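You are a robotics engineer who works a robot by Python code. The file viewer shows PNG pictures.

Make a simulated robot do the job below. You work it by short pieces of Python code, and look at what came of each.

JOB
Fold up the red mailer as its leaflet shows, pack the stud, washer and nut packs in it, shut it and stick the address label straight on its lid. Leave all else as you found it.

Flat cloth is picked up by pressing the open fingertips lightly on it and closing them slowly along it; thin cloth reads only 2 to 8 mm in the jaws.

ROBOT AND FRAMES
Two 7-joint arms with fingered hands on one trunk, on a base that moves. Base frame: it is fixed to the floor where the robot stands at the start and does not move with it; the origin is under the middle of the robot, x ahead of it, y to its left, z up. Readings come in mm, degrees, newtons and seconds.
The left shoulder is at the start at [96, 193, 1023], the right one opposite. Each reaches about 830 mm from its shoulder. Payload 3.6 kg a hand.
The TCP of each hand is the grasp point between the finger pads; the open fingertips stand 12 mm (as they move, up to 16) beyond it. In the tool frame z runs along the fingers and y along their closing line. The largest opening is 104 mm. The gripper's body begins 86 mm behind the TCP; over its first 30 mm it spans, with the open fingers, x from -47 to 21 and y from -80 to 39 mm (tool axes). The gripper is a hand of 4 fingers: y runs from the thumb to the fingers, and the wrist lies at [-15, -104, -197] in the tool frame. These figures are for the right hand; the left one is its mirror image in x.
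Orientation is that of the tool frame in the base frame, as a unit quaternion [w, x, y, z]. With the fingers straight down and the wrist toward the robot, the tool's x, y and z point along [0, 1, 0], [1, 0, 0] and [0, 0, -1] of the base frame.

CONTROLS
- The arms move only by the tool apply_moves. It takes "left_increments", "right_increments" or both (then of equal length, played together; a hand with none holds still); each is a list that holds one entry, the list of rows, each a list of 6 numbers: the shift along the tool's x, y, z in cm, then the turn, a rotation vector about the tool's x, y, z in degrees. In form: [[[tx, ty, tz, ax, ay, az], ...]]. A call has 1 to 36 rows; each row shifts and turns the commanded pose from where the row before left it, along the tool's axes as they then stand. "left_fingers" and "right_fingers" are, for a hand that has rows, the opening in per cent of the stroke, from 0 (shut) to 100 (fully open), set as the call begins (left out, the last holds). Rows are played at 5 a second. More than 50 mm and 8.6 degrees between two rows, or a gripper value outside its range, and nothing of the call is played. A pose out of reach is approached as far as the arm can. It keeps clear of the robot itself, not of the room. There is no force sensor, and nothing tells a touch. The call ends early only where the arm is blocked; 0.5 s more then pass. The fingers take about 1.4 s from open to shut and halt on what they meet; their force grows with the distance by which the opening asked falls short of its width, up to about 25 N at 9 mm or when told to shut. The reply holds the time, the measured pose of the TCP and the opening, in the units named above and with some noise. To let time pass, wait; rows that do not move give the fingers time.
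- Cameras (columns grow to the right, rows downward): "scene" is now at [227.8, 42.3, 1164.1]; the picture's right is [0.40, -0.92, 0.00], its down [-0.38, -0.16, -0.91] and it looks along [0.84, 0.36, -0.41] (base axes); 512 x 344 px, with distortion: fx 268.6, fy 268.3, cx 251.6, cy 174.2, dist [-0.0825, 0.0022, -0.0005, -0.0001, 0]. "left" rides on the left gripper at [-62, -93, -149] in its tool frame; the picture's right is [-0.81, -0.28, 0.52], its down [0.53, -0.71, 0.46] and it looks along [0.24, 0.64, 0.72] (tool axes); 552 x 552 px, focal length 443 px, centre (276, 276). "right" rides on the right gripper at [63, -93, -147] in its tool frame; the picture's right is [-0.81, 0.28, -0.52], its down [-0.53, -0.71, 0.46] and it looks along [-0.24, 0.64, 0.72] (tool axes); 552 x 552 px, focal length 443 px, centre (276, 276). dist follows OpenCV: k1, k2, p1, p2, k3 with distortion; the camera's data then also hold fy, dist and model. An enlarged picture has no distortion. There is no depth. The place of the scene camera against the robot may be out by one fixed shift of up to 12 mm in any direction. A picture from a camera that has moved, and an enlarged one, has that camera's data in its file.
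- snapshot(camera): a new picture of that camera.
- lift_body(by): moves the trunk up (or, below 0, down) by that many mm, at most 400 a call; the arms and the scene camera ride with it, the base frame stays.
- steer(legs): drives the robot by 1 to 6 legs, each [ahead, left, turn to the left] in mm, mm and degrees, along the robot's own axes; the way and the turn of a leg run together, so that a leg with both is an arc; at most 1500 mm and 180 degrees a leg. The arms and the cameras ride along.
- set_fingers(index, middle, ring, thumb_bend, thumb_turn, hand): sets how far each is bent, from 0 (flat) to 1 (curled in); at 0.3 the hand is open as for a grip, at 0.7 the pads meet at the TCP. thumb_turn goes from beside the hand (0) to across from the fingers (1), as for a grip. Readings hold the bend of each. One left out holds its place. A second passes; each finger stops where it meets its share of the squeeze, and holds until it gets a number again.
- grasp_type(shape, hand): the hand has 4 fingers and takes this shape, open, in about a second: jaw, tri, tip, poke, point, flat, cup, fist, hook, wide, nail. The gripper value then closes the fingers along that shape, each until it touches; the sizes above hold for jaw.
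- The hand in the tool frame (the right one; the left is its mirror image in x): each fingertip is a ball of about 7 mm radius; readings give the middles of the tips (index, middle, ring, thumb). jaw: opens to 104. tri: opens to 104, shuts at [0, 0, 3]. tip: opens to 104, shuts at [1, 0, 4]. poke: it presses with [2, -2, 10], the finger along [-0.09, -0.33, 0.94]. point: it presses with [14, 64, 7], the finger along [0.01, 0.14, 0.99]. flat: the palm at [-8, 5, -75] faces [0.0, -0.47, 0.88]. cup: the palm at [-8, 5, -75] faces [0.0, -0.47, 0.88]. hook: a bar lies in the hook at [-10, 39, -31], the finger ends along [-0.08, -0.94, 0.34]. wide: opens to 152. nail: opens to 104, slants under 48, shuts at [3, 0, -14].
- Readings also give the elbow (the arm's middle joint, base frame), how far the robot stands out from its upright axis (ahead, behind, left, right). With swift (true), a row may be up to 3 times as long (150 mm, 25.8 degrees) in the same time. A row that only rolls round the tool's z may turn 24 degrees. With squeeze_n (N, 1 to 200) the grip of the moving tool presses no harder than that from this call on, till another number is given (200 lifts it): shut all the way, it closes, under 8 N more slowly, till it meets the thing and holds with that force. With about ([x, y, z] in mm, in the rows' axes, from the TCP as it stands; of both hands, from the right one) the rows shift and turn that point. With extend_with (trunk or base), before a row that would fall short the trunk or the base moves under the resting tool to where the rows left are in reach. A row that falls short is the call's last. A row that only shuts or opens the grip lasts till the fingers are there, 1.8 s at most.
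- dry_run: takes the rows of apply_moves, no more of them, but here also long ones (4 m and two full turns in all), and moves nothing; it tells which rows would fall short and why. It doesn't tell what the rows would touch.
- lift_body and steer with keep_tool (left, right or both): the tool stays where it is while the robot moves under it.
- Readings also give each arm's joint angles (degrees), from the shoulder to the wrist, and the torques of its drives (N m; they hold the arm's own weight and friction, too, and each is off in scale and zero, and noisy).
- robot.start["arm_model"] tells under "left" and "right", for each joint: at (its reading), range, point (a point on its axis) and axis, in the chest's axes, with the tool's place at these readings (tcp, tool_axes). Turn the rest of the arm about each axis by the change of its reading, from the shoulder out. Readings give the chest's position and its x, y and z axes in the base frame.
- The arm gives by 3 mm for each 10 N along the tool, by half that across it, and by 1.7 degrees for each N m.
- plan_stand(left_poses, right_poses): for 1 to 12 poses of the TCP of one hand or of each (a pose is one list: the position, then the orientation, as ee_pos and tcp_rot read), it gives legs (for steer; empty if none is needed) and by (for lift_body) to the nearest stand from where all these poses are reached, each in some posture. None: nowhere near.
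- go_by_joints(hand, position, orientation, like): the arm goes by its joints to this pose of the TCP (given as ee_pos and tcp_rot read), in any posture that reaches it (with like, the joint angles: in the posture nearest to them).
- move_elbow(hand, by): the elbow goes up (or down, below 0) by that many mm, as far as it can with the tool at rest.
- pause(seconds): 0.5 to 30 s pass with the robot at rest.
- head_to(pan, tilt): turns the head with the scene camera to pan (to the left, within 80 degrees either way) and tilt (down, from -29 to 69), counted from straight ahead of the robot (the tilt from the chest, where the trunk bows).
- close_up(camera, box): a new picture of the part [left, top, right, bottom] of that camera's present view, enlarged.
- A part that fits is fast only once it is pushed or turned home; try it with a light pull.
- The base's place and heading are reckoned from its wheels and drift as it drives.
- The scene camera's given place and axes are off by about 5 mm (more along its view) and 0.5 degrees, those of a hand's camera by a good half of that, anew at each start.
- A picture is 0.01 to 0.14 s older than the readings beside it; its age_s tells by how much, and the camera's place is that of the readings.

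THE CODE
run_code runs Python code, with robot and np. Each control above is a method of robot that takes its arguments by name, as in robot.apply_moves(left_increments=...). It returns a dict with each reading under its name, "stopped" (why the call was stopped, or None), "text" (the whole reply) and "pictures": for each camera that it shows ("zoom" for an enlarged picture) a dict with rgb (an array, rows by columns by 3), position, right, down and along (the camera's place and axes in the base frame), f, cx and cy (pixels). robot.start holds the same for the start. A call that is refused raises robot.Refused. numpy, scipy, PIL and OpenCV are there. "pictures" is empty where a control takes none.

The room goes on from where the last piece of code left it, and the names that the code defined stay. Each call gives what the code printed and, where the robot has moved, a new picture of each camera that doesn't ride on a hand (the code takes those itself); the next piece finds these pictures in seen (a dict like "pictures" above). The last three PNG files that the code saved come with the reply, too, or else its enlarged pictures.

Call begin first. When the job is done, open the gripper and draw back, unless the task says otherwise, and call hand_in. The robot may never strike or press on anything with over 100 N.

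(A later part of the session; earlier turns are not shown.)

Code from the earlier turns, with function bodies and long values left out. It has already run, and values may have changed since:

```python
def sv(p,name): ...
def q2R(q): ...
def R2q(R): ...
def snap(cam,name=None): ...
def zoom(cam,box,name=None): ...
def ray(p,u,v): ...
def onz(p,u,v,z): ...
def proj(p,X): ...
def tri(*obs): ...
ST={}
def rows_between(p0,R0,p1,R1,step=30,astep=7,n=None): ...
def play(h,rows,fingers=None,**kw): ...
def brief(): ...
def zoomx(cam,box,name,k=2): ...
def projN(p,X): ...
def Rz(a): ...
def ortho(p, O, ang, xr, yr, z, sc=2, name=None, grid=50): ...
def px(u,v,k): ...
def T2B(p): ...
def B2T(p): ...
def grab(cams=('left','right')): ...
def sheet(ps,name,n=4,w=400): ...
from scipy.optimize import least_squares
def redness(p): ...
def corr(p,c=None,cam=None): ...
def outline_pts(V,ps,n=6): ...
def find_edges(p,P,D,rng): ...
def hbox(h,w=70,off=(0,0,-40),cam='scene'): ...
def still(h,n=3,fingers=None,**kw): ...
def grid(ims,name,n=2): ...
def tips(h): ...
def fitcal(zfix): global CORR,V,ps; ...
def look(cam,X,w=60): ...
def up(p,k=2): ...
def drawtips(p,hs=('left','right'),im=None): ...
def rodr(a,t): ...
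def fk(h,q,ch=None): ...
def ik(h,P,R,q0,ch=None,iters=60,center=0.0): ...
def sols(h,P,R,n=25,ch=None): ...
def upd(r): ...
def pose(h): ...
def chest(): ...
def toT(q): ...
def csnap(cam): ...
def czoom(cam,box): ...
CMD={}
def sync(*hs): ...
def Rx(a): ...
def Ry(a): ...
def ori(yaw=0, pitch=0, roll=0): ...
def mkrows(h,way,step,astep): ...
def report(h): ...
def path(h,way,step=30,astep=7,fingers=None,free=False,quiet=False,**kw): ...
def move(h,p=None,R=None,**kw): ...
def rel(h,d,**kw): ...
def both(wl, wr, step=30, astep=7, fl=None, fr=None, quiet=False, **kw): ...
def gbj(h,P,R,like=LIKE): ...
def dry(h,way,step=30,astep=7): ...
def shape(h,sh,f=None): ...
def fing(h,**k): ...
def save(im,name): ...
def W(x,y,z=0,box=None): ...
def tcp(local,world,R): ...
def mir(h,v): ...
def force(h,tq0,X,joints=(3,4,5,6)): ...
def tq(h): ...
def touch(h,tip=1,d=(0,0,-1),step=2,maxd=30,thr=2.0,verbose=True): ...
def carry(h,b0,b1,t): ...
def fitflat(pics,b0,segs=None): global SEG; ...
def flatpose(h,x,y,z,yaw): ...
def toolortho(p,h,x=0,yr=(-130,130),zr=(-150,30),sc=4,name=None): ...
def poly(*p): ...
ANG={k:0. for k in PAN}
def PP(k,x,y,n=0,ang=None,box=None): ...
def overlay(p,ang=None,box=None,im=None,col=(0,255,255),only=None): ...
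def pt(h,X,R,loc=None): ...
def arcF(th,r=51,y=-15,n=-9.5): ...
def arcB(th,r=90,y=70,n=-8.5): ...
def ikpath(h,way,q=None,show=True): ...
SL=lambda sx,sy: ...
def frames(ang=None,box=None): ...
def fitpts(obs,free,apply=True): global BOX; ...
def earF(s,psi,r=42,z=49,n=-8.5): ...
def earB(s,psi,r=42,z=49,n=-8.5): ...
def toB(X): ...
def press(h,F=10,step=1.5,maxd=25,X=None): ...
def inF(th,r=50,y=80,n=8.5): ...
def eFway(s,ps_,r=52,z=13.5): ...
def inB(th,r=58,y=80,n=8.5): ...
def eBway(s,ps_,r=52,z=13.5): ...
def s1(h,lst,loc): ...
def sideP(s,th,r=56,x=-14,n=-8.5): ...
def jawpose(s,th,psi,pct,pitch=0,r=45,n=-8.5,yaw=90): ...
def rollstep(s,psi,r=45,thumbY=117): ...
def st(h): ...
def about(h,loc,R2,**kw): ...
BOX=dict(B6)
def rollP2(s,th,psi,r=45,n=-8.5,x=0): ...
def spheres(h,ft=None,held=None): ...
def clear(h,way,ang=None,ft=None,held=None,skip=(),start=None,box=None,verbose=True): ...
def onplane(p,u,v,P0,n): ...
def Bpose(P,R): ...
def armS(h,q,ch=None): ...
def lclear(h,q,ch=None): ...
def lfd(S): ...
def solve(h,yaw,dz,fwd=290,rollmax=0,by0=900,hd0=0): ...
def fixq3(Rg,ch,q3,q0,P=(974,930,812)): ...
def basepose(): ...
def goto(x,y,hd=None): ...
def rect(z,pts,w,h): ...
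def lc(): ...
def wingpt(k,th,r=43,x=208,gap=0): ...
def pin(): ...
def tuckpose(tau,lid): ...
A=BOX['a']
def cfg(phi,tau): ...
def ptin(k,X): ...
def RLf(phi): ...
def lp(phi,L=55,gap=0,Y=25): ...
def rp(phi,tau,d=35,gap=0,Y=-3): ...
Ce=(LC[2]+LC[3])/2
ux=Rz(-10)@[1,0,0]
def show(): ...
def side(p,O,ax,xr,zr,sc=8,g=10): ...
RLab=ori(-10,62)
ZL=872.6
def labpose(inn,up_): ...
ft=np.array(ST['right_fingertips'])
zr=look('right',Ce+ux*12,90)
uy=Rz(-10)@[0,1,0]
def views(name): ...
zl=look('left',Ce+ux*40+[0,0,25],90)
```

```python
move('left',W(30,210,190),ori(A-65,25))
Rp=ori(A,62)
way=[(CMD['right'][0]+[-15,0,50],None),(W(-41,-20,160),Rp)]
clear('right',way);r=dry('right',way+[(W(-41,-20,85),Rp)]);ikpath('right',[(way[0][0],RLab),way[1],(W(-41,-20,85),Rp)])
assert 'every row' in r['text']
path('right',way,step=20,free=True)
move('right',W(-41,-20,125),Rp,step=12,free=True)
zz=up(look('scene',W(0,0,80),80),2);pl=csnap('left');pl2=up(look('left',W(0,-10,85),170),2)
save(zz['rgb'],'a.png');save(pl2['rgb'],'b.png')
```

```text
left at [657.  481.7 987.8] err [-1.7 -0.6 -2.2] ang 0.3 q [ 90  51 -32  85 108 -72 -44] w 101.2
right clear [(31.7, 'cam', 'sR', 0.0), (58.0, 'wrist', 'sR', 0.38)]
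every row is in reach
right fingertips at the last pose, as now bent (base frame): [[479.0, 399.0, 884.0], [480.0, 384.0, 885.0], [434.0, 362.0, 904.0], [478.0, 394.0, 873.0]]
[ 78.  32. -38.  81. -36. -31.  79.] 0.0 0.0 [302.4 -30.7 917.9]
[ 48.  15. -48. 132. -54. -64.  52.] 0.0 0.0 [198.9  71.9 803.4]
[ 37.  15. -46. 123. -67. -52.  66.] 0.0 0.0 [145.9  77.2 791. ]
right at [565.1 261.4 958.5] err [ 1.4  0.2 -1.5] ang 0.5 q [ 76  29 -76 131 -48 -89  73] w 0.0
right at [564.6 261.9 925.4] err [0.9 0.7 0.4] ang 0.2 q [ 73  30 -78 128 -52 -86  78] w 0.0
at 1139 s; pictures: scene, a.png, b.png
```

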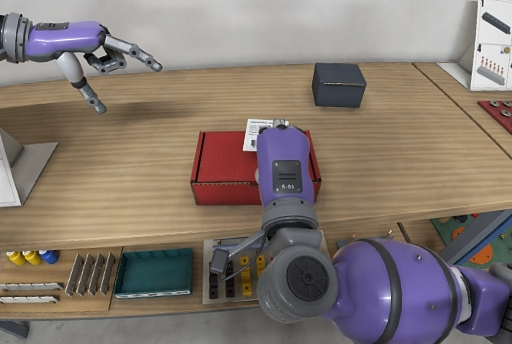

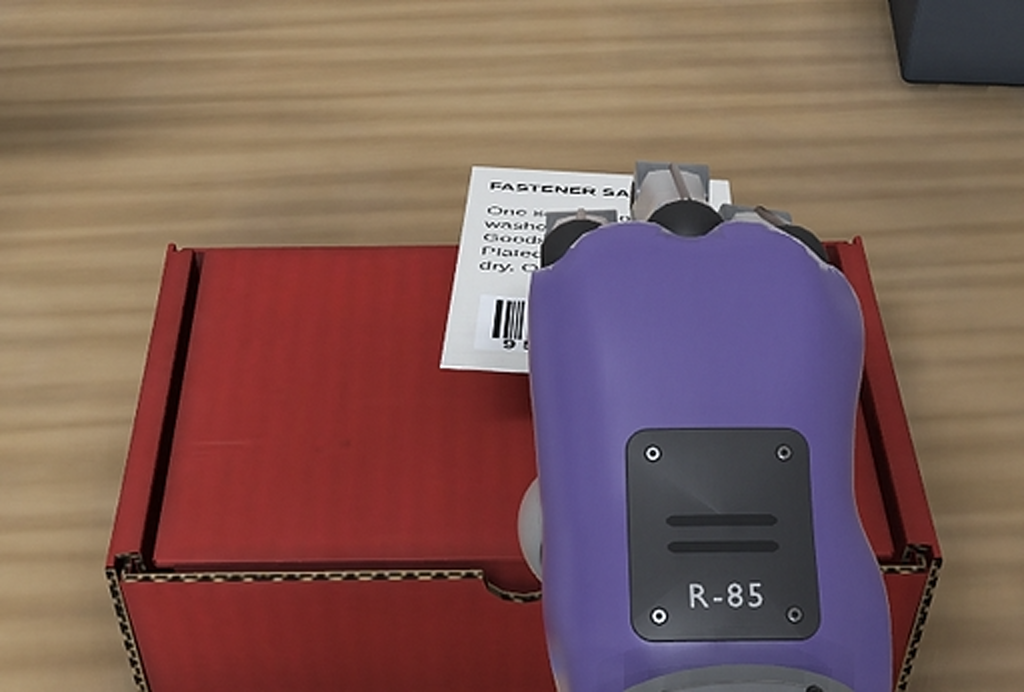

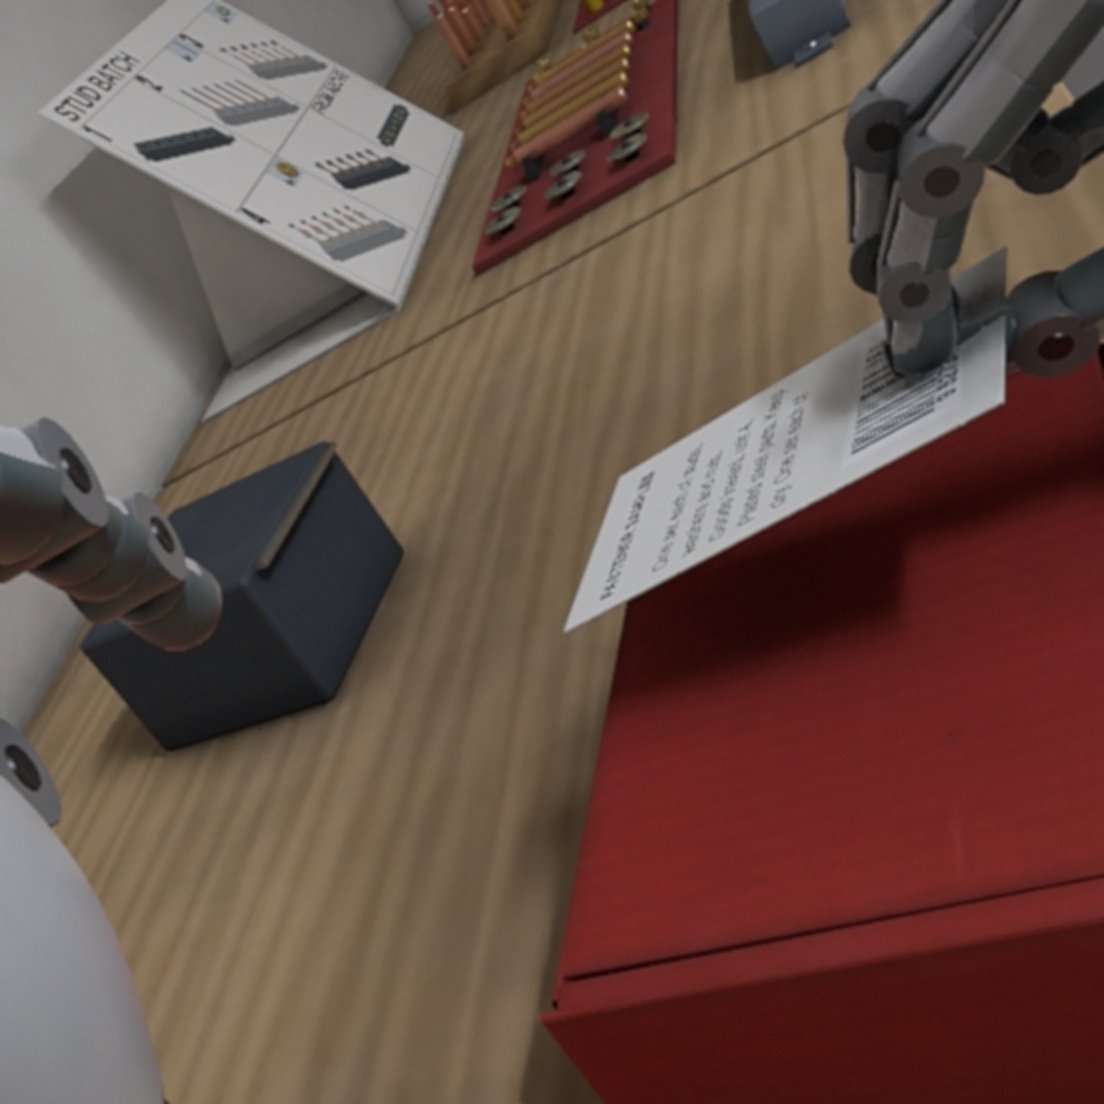

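```python
LL,LW=113.5,75.7
LCN={'FL':(LL/2,LW/2),'FR':(LL/2,-LW/2),'NL':(-LL/2,LW/2),'NR':(-LL/2,-LW/2)}
def fitlab(obs,x0):
    def P(x,k): return x[:3]+Rz(x[3])@Ry(x[4])@Rx(x[5])@np.array([*LCN[k],0.])
    o=least_squares(lambda x:np.concatenate([proj(p,P(x,k))-[u,v] for p,k,u,v in obs]),x0);x=o.x
    print('label c',toB(x[:3]),'yaw rel',round(x[3]-BOX['a'],2),'nose-down',round(x[4],1),'roll',round(x[5],1),'res',np.linalg.norm(o.fun.reshape(-1,2),axis=1));return x
obsL=[(zz,'FL',472,166),(zz,'FR',730,181),(zz,'NL',440,368),(pl2,'FL',565,631),(pl2,'FR',621,476),(pl2,'NL',1005,402),(pl2,'NR',1006,247)]
ANG.update(back=88,lid=93,tuck=88)
obs=[(zz,'lid',131,97.5,203,250),(zz,'lid',261,97.5,154,562),(zz,'lid',261,-97.5,896,556),(zz,'front',-131,11,487,575),(pl2,'lid',131,97.5,567,976),(zz,'front',-131,104,122,577),(zz,'front',-131,-104,928,571)]
fitpts(obs,['box','lid','front']);A=BOX['a']
xl=fitlab(obsL,np.r_[W(0,-20,110),A,10,0])
for k in('FL','FR','NL'):
    a=[o for o in obsL if o[1]==k];print(k,toB(tri((a[0][0],*a[0][2:]),(a[1][0],*a[1][2:]))[0]))
save(overlay(zz,only=['lid','front']),'a.png');save(overlay(pl2,only=['lid','front','sL']),'b.png')
```

```text
{'lid': 91.7, 'front': 90.1} {'c': [600.8, 276.8], 'a': -5.9} res [6.9 1.5 2.5 3.8 3.3 6.4 6. ]
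label c [  3.3 -20.7 111.2] yaw rel -4.05 nose-down 10.2 roll 1.8 res [3.3 4.6 3.4 3.7 2.8 2.8 0.7]
FL [ 62.3  13.3 102.1]
FR [ 56.6 -63.2  99.6]
NL [-49.5  21.  122.7]
at 1139 s; pictures: a.png, b.png
```

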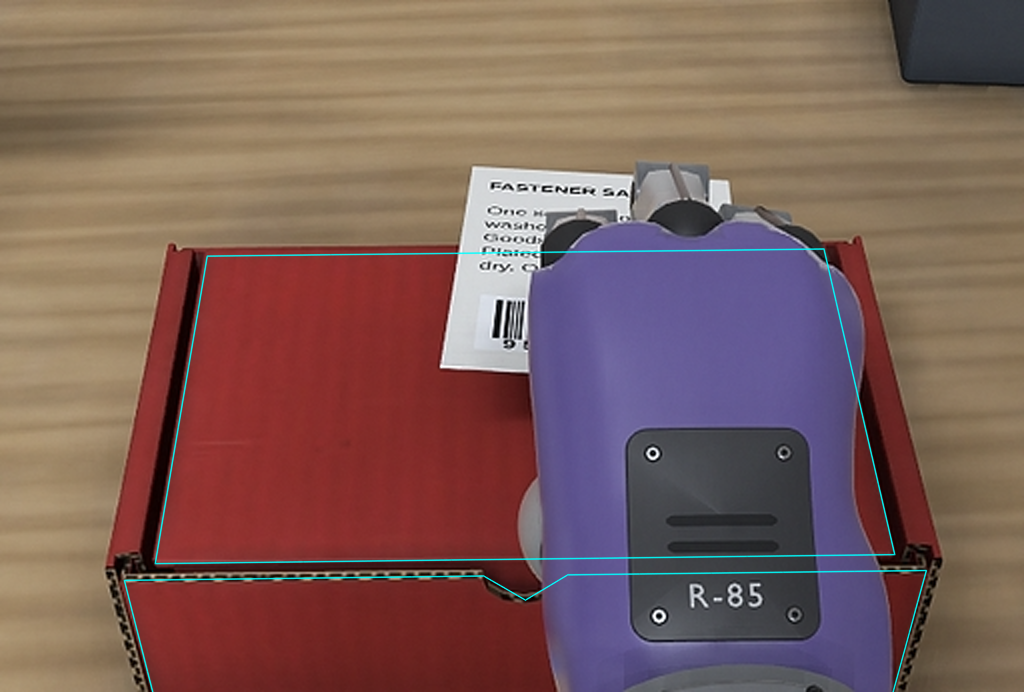

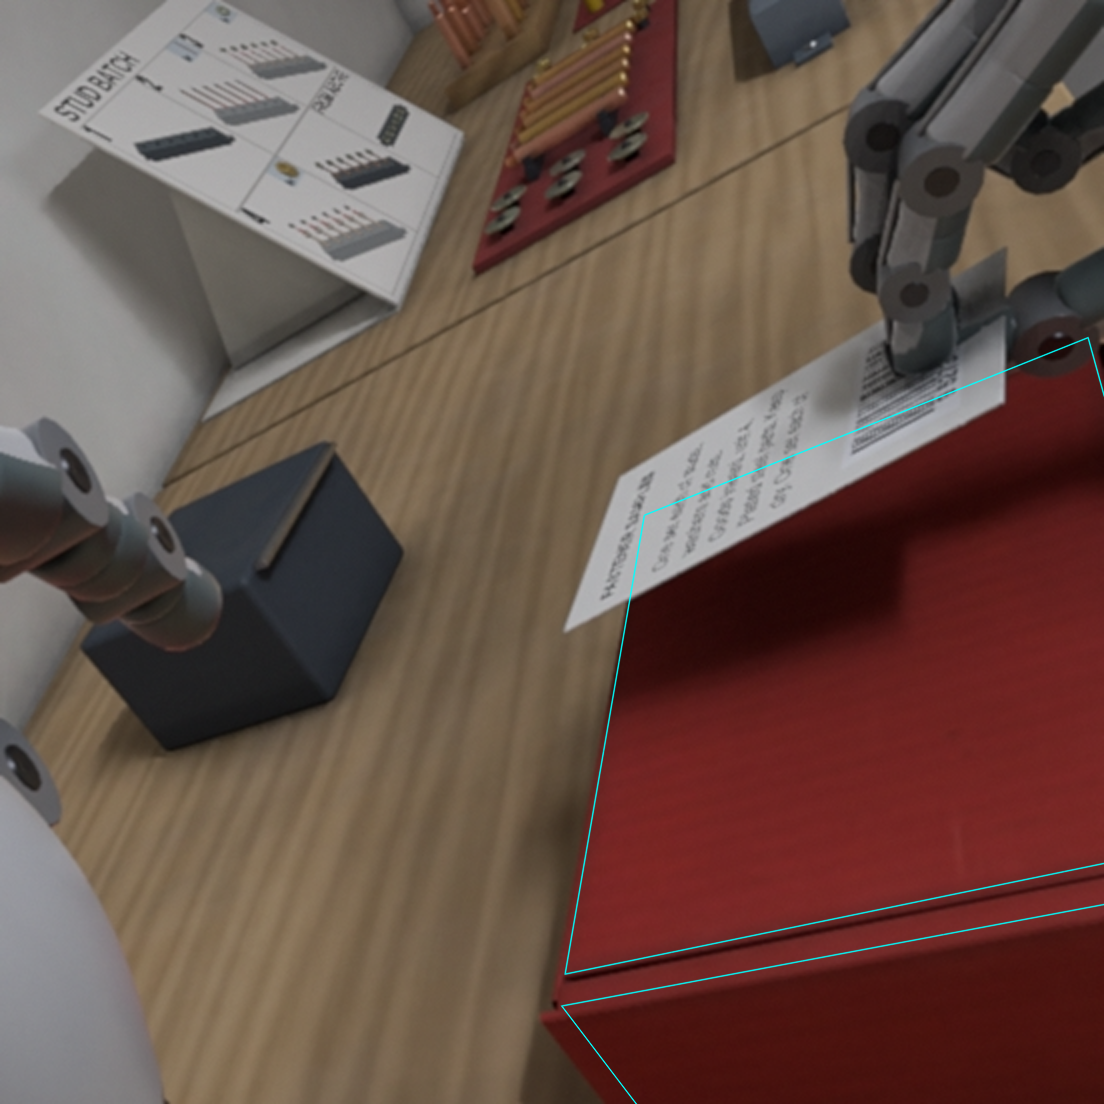

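```python
def Rl(x): return Rz(x[3])@Ry(x[4])@Rx(x[5])
Ph,Rh=pose('right');LIH=(Rh.T@(xl[:3]-Ph),Rh.T@Rl(xl))   # label in hand
def labtarget(gap,nd=11.5,Xc=4.6,Yc=-20.3):
    Rt=Rz(A)@Ry(nd);c=W(Xc,Yc,67+gap+LL/2*np.sin(np.radians(nd)));Rh_=Rt@LIH[1].T;return c-Rh_@LIH[0],Rh_
sync('right')
move('right',*labtarget(25),step=6,astep=2,free=True)
move('right',*labtarget(12),step=5,free=True)
shape('left','point',0);locL=np.array(ST['left_fingertips'][0]);print(ST['left_fingertips'])
RLp=ori(A-78,18)
wl=[pt('left',W(52,40,135),RLp,locL),pt('left',W(52,-20,112),RLp,locL)]
dry('left',wl+[pt('left',W(52,-20,74),RLp,locL)]);clear('left',wl+[pt('left',W(52,-20,77),RLp,locL)])
Sr=armS('right',ST['right_joint angles']);q=ikpath('left',wl+[pt('left',W(52,-20,74),RLp,locL)]);Sl=armS('left',q)
print('hand-hand',(np.linalg.norm(Sl[:,None,:3]-Sr[None,:,:3],axis=2)-Sl[:,None,3]-Sr[None,:,3]).min())
path('left',wl[:1],free=True)
zz=up(look('scene',W(0,0,80),80),2);pl2=up(look('left',W(0,-10,75),200),2)
save(zz['rgb'],'a.png');save(pl2['rgb'],'b.png')
```

```text
right at [564.2 258.7 917.5] err [-1.6 -1.  -0.9] ang 0.3 q [ 73  34 -78 129 -49 -81  79] w 0.0
right at [565.6 259.9 904.7] err [-0.3  0.2 -0.7] ang 0.2 q [ 73  34 -80 128 -51 -81  81] w 0.0
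[[-14.1, 62.9, 0.0], [9.6, -6.6, -57.0], [25.5, -10.2, -62.2], [-17.8, 31.7, -27.0]]
every row is in reach
left fingertips at the last pose, as now bent (base frame): [[566.0, 406.0, 874.0], [559.0, 493.0, 906.0], [571.0, 503.0, 910.0], [550.0, 441.0, 889.0]]
left clear [(61.0, 'f0', 'lid', 1.0), (38.0, 'f0', 'lid', 1.0), (3.0, 'f0', 'lid', 1.0)]
[ 93.  33. -39.  75.  97. -76. -50.] 0.0 0.0 [413.3 649.2 978.8]
[ 91.  27. -42.  76.  93. -71. -47.] 0.0 0.0 [419.6 618.9 965.2]
[ 88.  26. -42.  74.  92. -69. -51.] 0.0 0.0 [411.6 615.9 947.9]
hand-hand 68.62368093337182
left at [662.7 372.5 913.1] err [-1.5  0.3 -2.5] ang 0.2 q [ 94  35 -43  76 101 -74 -51] w 0.0
at 1144 s; pictures: scene, a.png, b.png
```

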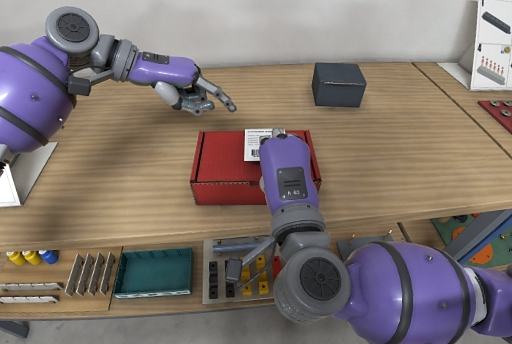

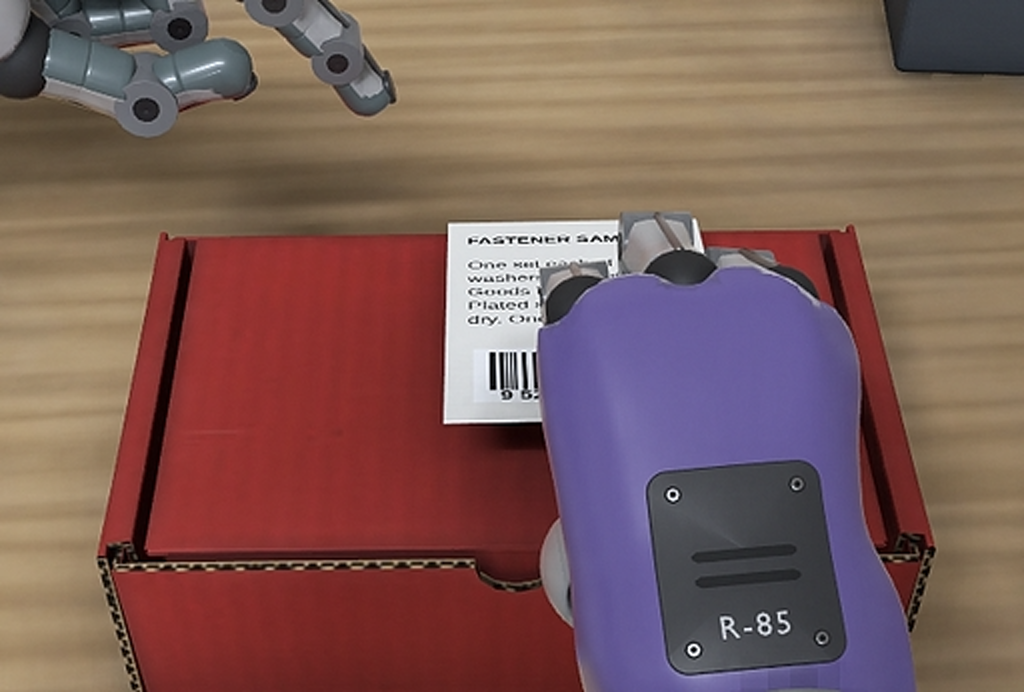

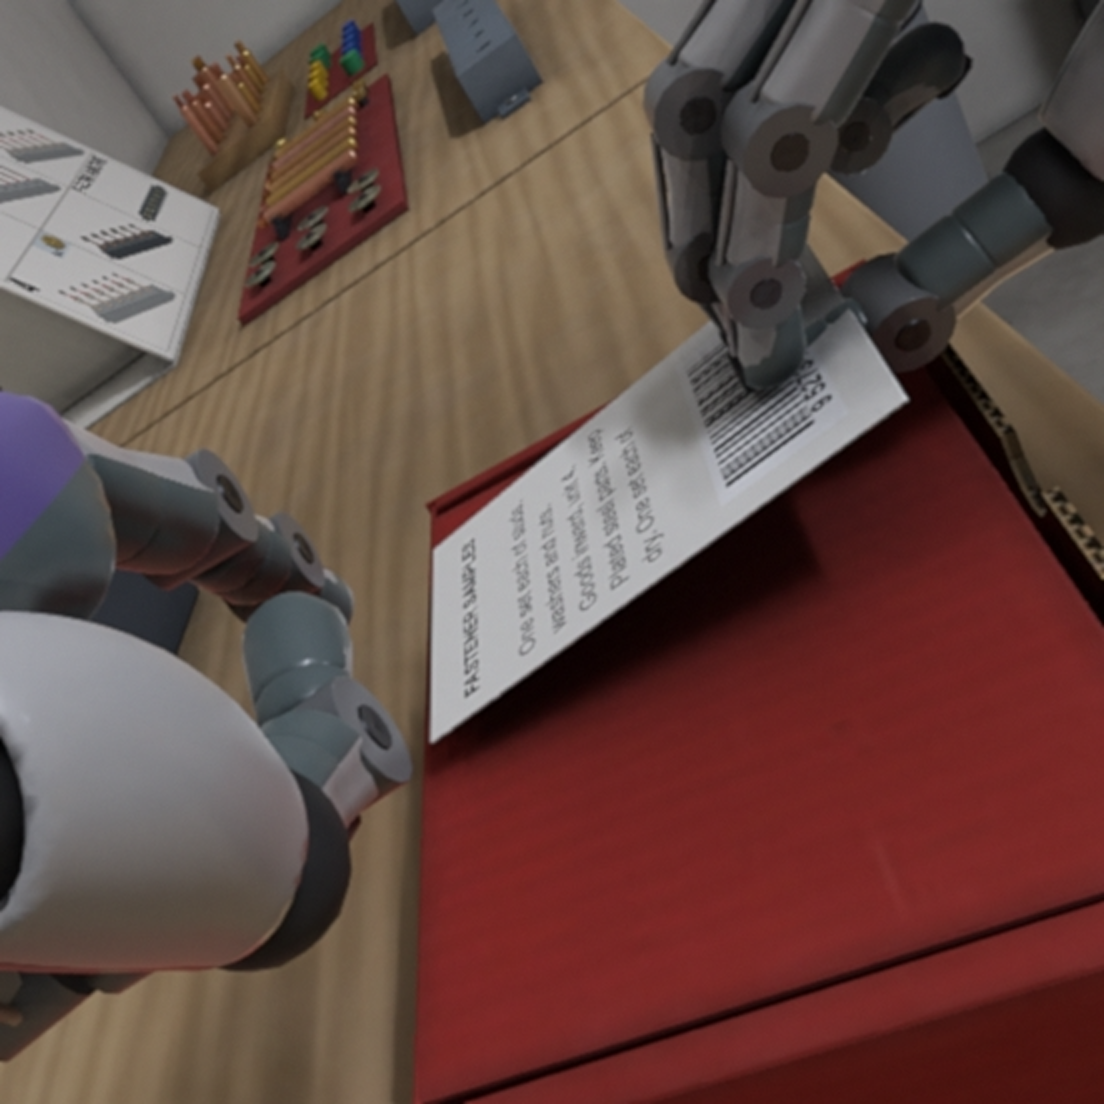

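```python
obsL=[(zz,'FL',448,223),(zz,'FR',698,219),(zz,'NL',443,423),(pl2,'FL',431,742),(pl2,'FR',434,549),(pl2,'NL',909,399)]
xl=fitlab(obsL,np.r_[W(0,-20,90),A,11,0])
def edge(p,a,b,za,zb):
    P=toB(onz(p,*a,800+za));Q=toB(onz(p,*b,800+zb));d=Q-P;return P.round(1),Q.round(1),round(np.degrees(np.arctan2(d[1],d[0])),2)
zf=toB(xl[:3])[2]-LL/2*np.sin(np.radians(xl[4]));zn=2*toB(xl[:3])[2]-zf;print(zf,zn)
print('scene lid back',edge(zz,(820,232),(192,238),66.5,66.5));print('scene lid front',edge(zz,(890,545),(146,551),66.5,66.5));print('scene lid left',edge(zz,(146,551),(192,238),66.5,66.5))
print('scene label far',edge(zz,(698,219),(448,223),zf,zf));print('scene label left',edge(zz,(443,423),(448,223),zn,zf))
print('left lid back',edge(pl2,(433,560),(416,1080),66.5,66.5));print('left lid left',edge(pl2,(1100,890),(432,1097),66.5,66.5));print('left lid front',edge(pl2,(928,368),(1102,628),66.5,66.5))
print('left label far',edge(pl2,(434,549),(431,742),zf,zf));print('left label left',edge(pl2,(909,399),(431,742),zn,zf))
print('thumb',toB(tips('right')[3]))
```

```text
label c [  4.  -18.6  90.8] yaw rel -0.16 nose-down 11.7 roll -0.5 res [3.1 4.2 3.2 2.9 2.5 3.1]
79.29931928384437 102.26459736921177
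scene lid back (array([ 70.6, -98.4,  66.5]), array([ 71.2, 100.3,  66.5]), np.float64(89.82))
scene lid front (array([-62.1, -97.7,  66.5]), array([-61. ,  98.1,  66.5]), np.float64(89.68))
scene lid left (array([-61. ,  98.1,  66.5]), array([ 71.2, 100.3,  66.5]), np.float64(0.96))
scene label far (array([ 61.3, -57.8,  79.3]), array([60.7, 19. , 79.3]), np.float64(90.42))
scene label left (array([-50.8,  19.1, 102.3]), array([60.7, 19. , 79.3]), np.float64(-0.05))
left lid back (array([ 67.8, -74.2,  66.5]), array([69.7, 93.2, 66.5]), np.float64(89.33))
left lid left (array([-42.9,  99.4,  66.5]), array([66.3, 97.7, 66.5]), np.float64(-0.88))
left lid front (array([-62.4, -44.2,  66.5]), array([-61.4,  52. ,  66.5]), np.float64(89.42))
left label far (array([ 59.1, -56. ,  79.3]), array([59.2, 20.6, 79.3]), np.float64(89.94))
left label left (array([-51.9,  20.4, 102.3]), array([59.2, 20.6, 79.3]), np.float64(0.09))
thumb [-37.  -21.6  93.6]
at 1144 s; pictures: none, as the robot has not moved
```

```python
A0=A;A=BOX['a']-0.4
Ph,Rh=pose('right');LIH=(Rh.T@(xl[:3]-Ph),Rh.T@Rl(xl));sync('right')
move('right',*labtarget(5,Xc=4.7,Yc=-19.9),step=3,astep=1,free=True)
move('right',*labtarget(1.5,Xc=4.7,Yc=-19.9),step=2)
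def labnow():
    Ph,Rh=pose('right');c=Ph+Rh@LIH[0];R_=Rh@LIH[1];print('label est',toB(c),'far',toB(c+R_@[LL/2,0,0]),'yaw',np.degrees(np.arctan2(R_[1,0],R_[0,0]))-BOX['a'],'thumb',toB(tips('right')[3]))
labnow()
z=look('left',W(55,0,68),70);z2=look('right',W(10,-10,72),130);zs=look('scene',W(30,-10,68),40)
grid([z['rgb'],z2['rgb'],zs['rgb']],'a.png',3)
```

```text
right at [567.4 256.8 898.2] err [ 1.  -1.6  1. ] ang 0.3 q [ 72  34 -80 127 -52 -80  83] w 0.0
right at [565.3 258.4 896.6] err [-1.1 -0.1  2.9] ang 0.1 q [ 72  34 -80 126 -52 -80  82] w 0.0
label est [  3.6 -20.1  82.7] far [ 59.2 -20.6  71.3] yaw -0.48902982144566387 thumb [-37.4 -22.8  85.3]
at 1145 s; pictures: scene, a.png
```

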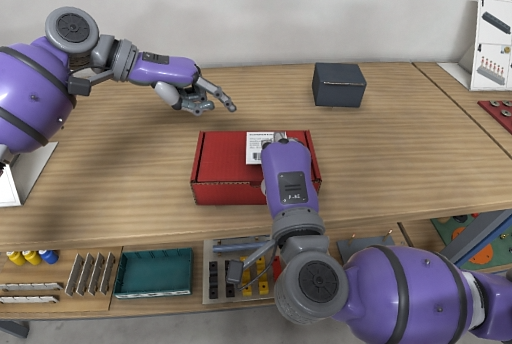

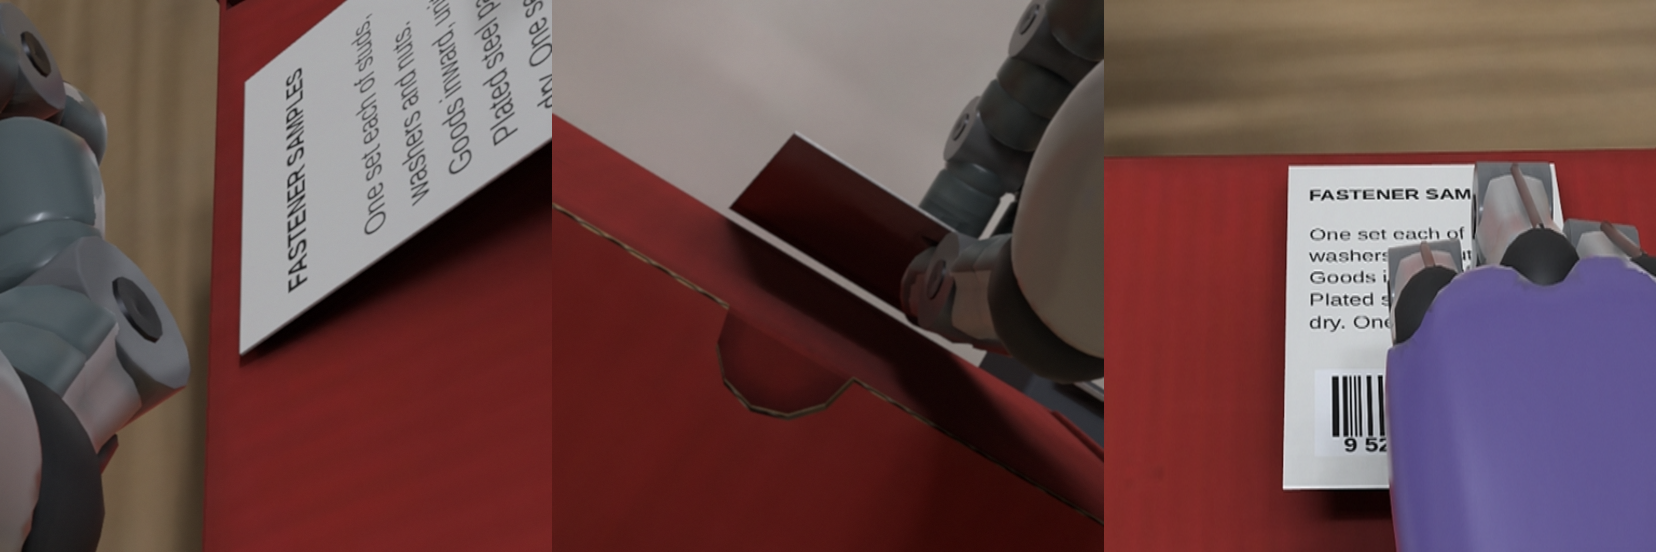

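```python
rel('right',Rz(A)@[0.7,0,-2],step=2);labnow()
z2=look('right',W(10,-10,72),130)
P_,R_=pose('right');far=toB(P_+R_@(LIH[0]+LIH[1]@[LL/2,0,0]))[2]
if far>67.3: rel('right',[0,0,-min(2.5,far-66.8)],step=2)
labnow();z3=look('right',W(10,-10,72),130)
move('left',*pt('left',W(50,-20,100),RLp,locL),step=15,free=True)
move('left',*pt('left',W(50,-20,83),RLp,locL),step=6,free=True)
print(toB(tips('left')[0]))
zs=look('scene',W(30,-10,68),40)
grid([z2['rgb'],z3['rgb'],zs['rgb']],'a.png',3)
```

```text
right at [566.1 260.  893. ] err [-0.9  1.7  1.3] ang 0.1 q [ 72  33 -80 126 -52 -80  83] w 0.0
label est [  4.3 -18.4  79.1] far [ 59.9 -18.9  67.7] yaw -0.48902982144566387 thumb [-36.7 -21.1  81.7]
right at [566.8 259.3 892.9] err [-0.3  0.9  2.1] ang 0.1 q [ 72  33 -80 126 -53 -80  83] w 0.0
label est [  5.  -19.1  79. ] far [ 60.6 -19.6  67.6] yaw -0.48902982144566387 thumb [-36.  -21.8  81.6]
left at [656.3 311.7 881.1] err [ 0.3 -1.1  0.5] ang 0.3 q [ 92  29 -46  76  95 -68 -48] w 0.0
left at [654.7 312.8 863.6] err [-1.4  0.1  0. ] ang 0.4 q [ 90  28 -46  75  95 -67 -50] w 0.0
[ 48.9 -20.   83.2]
at 1149 s; pictures: scene, a.png
```

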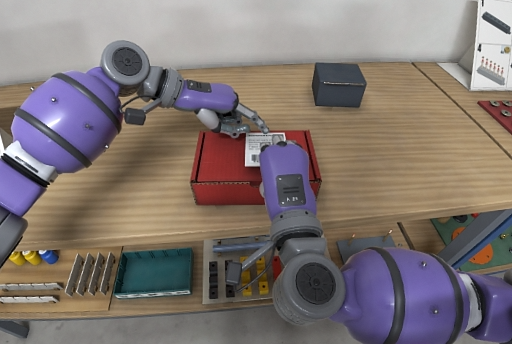

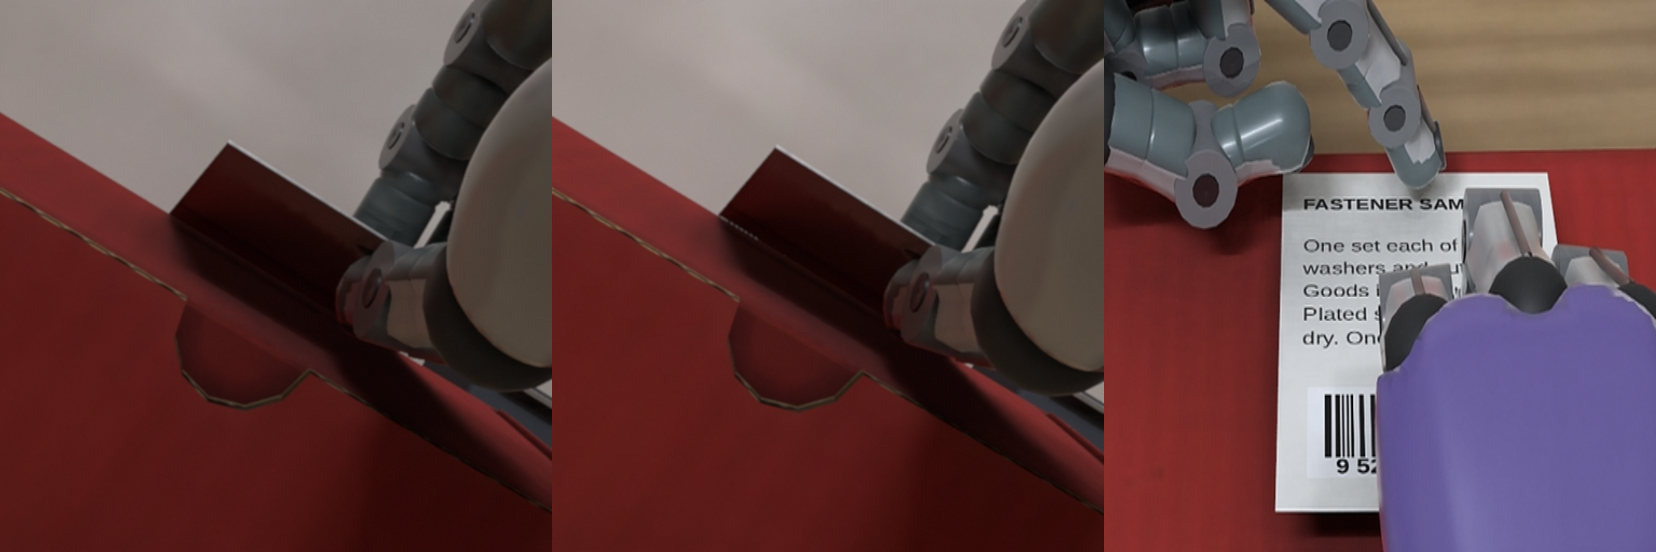

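```python
rel('right',[0,0,-3],step=1.5);labnow()
t0=touch('left',tip=0,step=1.5,maxd=12,thr=1.5)
z3=look('right',W(10,-10,72),130);zs=look('scene',W(30,-10,68),40);zl=look('left',W(20,-10,68),200)
grid([z3['rgb'],zl['rgb'],zs['rgb']],'a.png',3)
```

```text
right at [567.  258.9 889.8] err [-0.1  0.5  2. ] ang 0.3 q [ 71  33 -80 125 -53 -80  83] w 0.0
label est [  5.2 -19.6  75.9] far [ 60.8 -20.3  64.5] yaw -0.7214142680141657 thumb [-35.8 -22.1  78.5]
1.5 tip [647.9 252.4 880.1] F [-0.2  0.7  0.3] defl [0. 0. 0.]
3.0 tip [648.2 252.1 879.5] F [ 0.5 -0.2  0.1] defl [0. 0. 0.]
4.5 tip [647.2 251.8 877.7] F [-0.4  0.7  0.4] defl [0. 0. 0.]
6.0 tip [647.3 252.6 876.9] F [0.  0.5 0.5] defl [0. 0. 0.]
7.5 tip [646.9 252.4 876.4] F [0.2 0.5 1.3] defl [0. 0. 0.]
9.0 tip [648.3 252.9 876.6] F [0.3 0.6 2.4] defl [ 0.6  0.8 -0.8]
at 1153 s; pictures: scene, a.png
```

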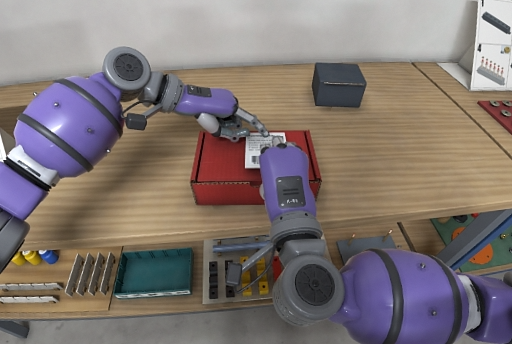

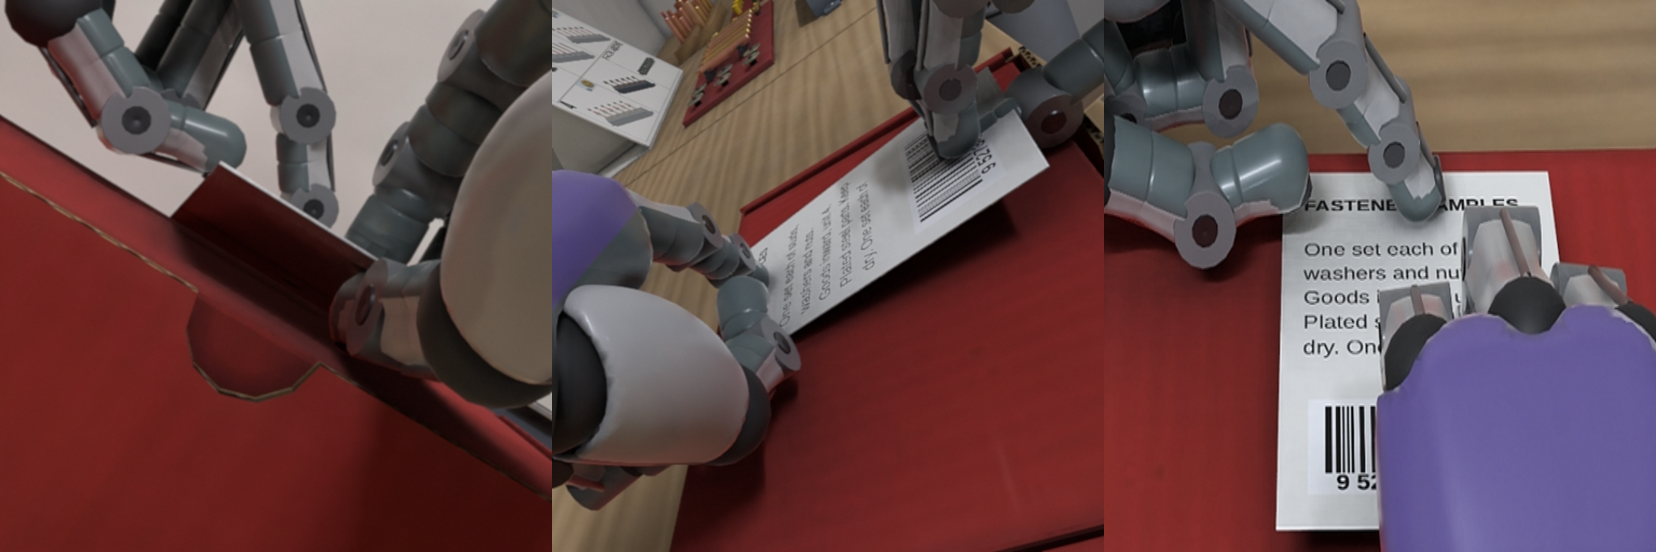

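```python
rel('left',[0,0,-1.5],quiet=True);print(force('left',t0,tips('left')[0]))
fing('right',thumb_bend=0.635);print(ST['right_fingertips'],toB(tips('right')[3]))
fing('right',index=0.58,middle=0.58,thumb_bend=0.635);upd(robot.pause(seconds=1));print(ST['right_fingertips'],toB(tips('right')[3]))
z1=look('left',W(20,-10,68),200);r1=look('right',W(10,-10,72),130)
rel('right',Rz(A)@[-14,0,1],step=2.5)
z2=look('left',W(20,-10,68),200)
rel('right',Rz(A)@[-16,0,1],step=2.5);print(toB(tips('right')[3]))
z3=look('left',W(20,-10,68),200);r3=look('right',W(10,-10,72),130)
print(force('left',t0,tips('left')[0]))
grid([z1['rgb'],z2['rgb'],z3['rgb'],r1['rgb'],r3['rgb']],'a.png',3)
```

```text
[0.3 0.2 3. ]
[[5.0, -2.1, -2.0], [-10.2, -0.7, -3.1], [-24.9, -7.1, -55.1], [1.2, -14.8, 2.4]] [-37.3 -20.6  75.5]
[[5.5, 20.4, 4.0], [-11.6, 24.3, 4.5], [-24.9, -7.1, -55.1], [1.3, -18.7, 3.5]] [-37.5 -19.2  71.2]
right at [553.5 260.2 888.9] err [0.3 0.3 0.1] ang 0.1 q [ 71  34 -82 127 -54 -82  83] w 25.9
right at [537.5 262.  890.9] err [0.2 0.3 1.1] ang 0.3 q [ 69  34 -82 130 -56 -84  81] w 26.1
[-67.3 -22.3  74.2]
[ 0.2 -0.5  2. ]
at 1161 s; pictures: scene, a.png
```

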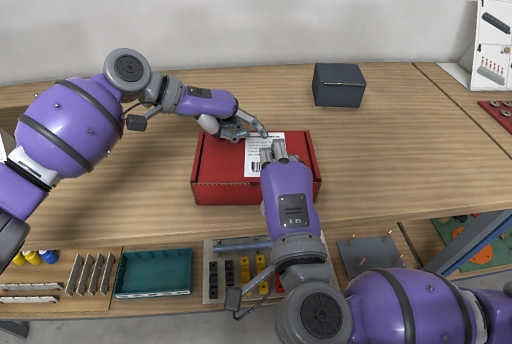

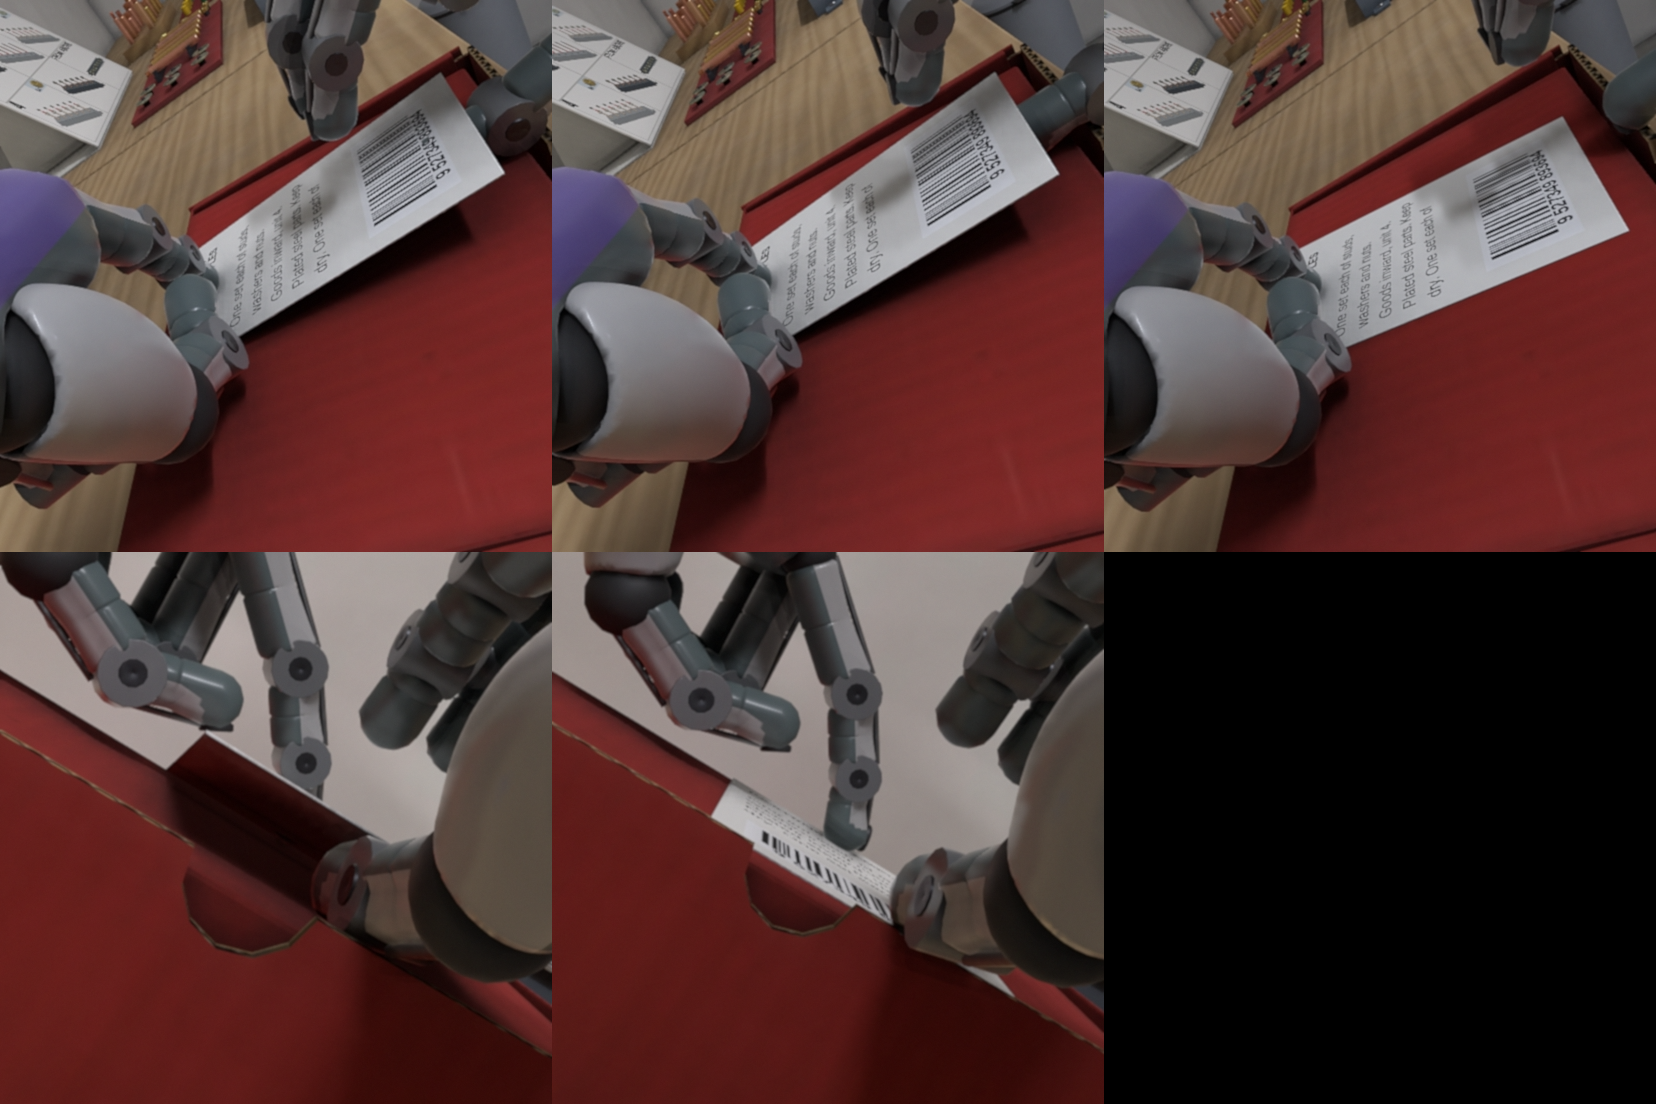

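```python
rel('right',[0,0,25],step=8);move('right',W(-40,-200,170),ori(A+15,35))
rel('left',[0,0,20],step=6);move('left',*pt('left',W(52,90,150),RLp,locL))
zz=up(look('scene',W(0,0,66),75),2)
def top(p,name,z=866.3,sc=4): return ortho(p,BOX['c'],BOX['a'],(-85,85),(-120,120),z,sc,name,20)
top(zz,'a.png');save(zz['rgb'],'b.png')
```

```text
right at [536.5 262.8 914.8] err [-0.8  1.2 -0. ] ang 0.3 q [ 71  34 -81 133 -53 -85  78] w 26.1
right at [538.8 193.  937.3] err [ -1.8 111.1 -32.7] ang 17.0 q [ 77  52 -72 144 -27 -77  78] w 26.1
!! short clock: 1162.9
left_ee_pos: [554.9, 468.0, 854.5]
left_tcp_rot: [0.157, 0.971, 0.178, 0.025]
left_grip_width: 0.0
left_shape: point
left_bend: [0.29, 1.0, 1.0, 0.99, 0.87]
left_fingertips: [[-13.5, 62.9, -0.1], [9.6, -6.6, -57.0], [25.5, -10.2, -62.2], [-17.8, 31.7, -27.0]]
left_joint angles: [88.9, 
Traceback (most recent call last):
  File "code209", line 1, in <module>
    rel('right',[0,0,25],step=8);move('right',W(-40,-200,170),ori(A+15,35))
                                 ~~~~^^^^^^^^^^^^^^^^^^^^^^^^^^^^^^^^^^^^^^
  File "code25", line 43, in move
    def move(h,p=None,R=None,**kw): return path(h,[(p,R)],**kw)
                                           ~~~~^^^^^^^^^^^^^^^^
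  File "code25", line 40, in path
    print('!! short',r['text'][:300]); sync(h); raise RuntimeError('fell short')
                                                ^^^^^^^^^^^^^^^^^^^^^^^^^^^^^^^^
RuntimeError: fell short
at 1163 s; pictures: scene
```

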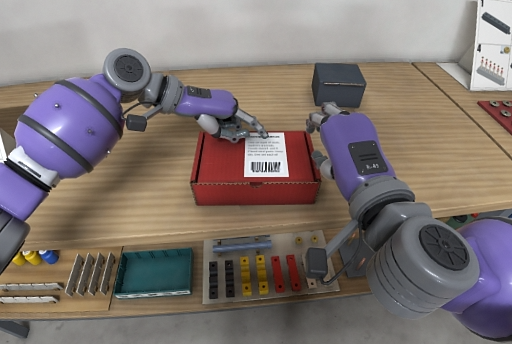

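```python
way=[(W(30,-200,175),ori(A+15,35))];r=dry('right',way);assert 'every row' in r['text'];path('right',way)
rel('left',[0,0,20],step=6);move('left',*pt('left',W(52,90,150),RLp,locL))
zz=up(look('scene',W(0,0,66),75),2)
def top(p,name,z=866.3,sc=4): return ortho(p,BOX['c'],BOX['a'],(-85,85),(-120,120),z,sc,name,20)
top(zz,'a.png');save(zz['rgb'],'b.png')
```

```text
every row is in reach
right fingertips at the last pose, as now bent (base frame): [[590.0, 238.0, 984.0], [597.0, 223.0, 984.0], [548.0, 186.0, 1015.0], [561.0, 219.0, 962.0]]
right at [609.8  72.5 975.1] err [-0.4 -2.2  0.1] ang 0.4 q [ 98  72 -65 125  28 -43  61] w 26.1
left at [655.9 313.6 873. ] err [0.4 0.8 0.4] ang 0.3 q [ 91  29 -47  76  96 -67 -48] w 95.8
left at [671.2 422.7 930.9] err [1.9 0.7 0.3] ang 0.4 q [ 96  38 -40  71 104 -80 -55] w 95.8
at 1167 s; pictures: scene, a.png, b.png
```

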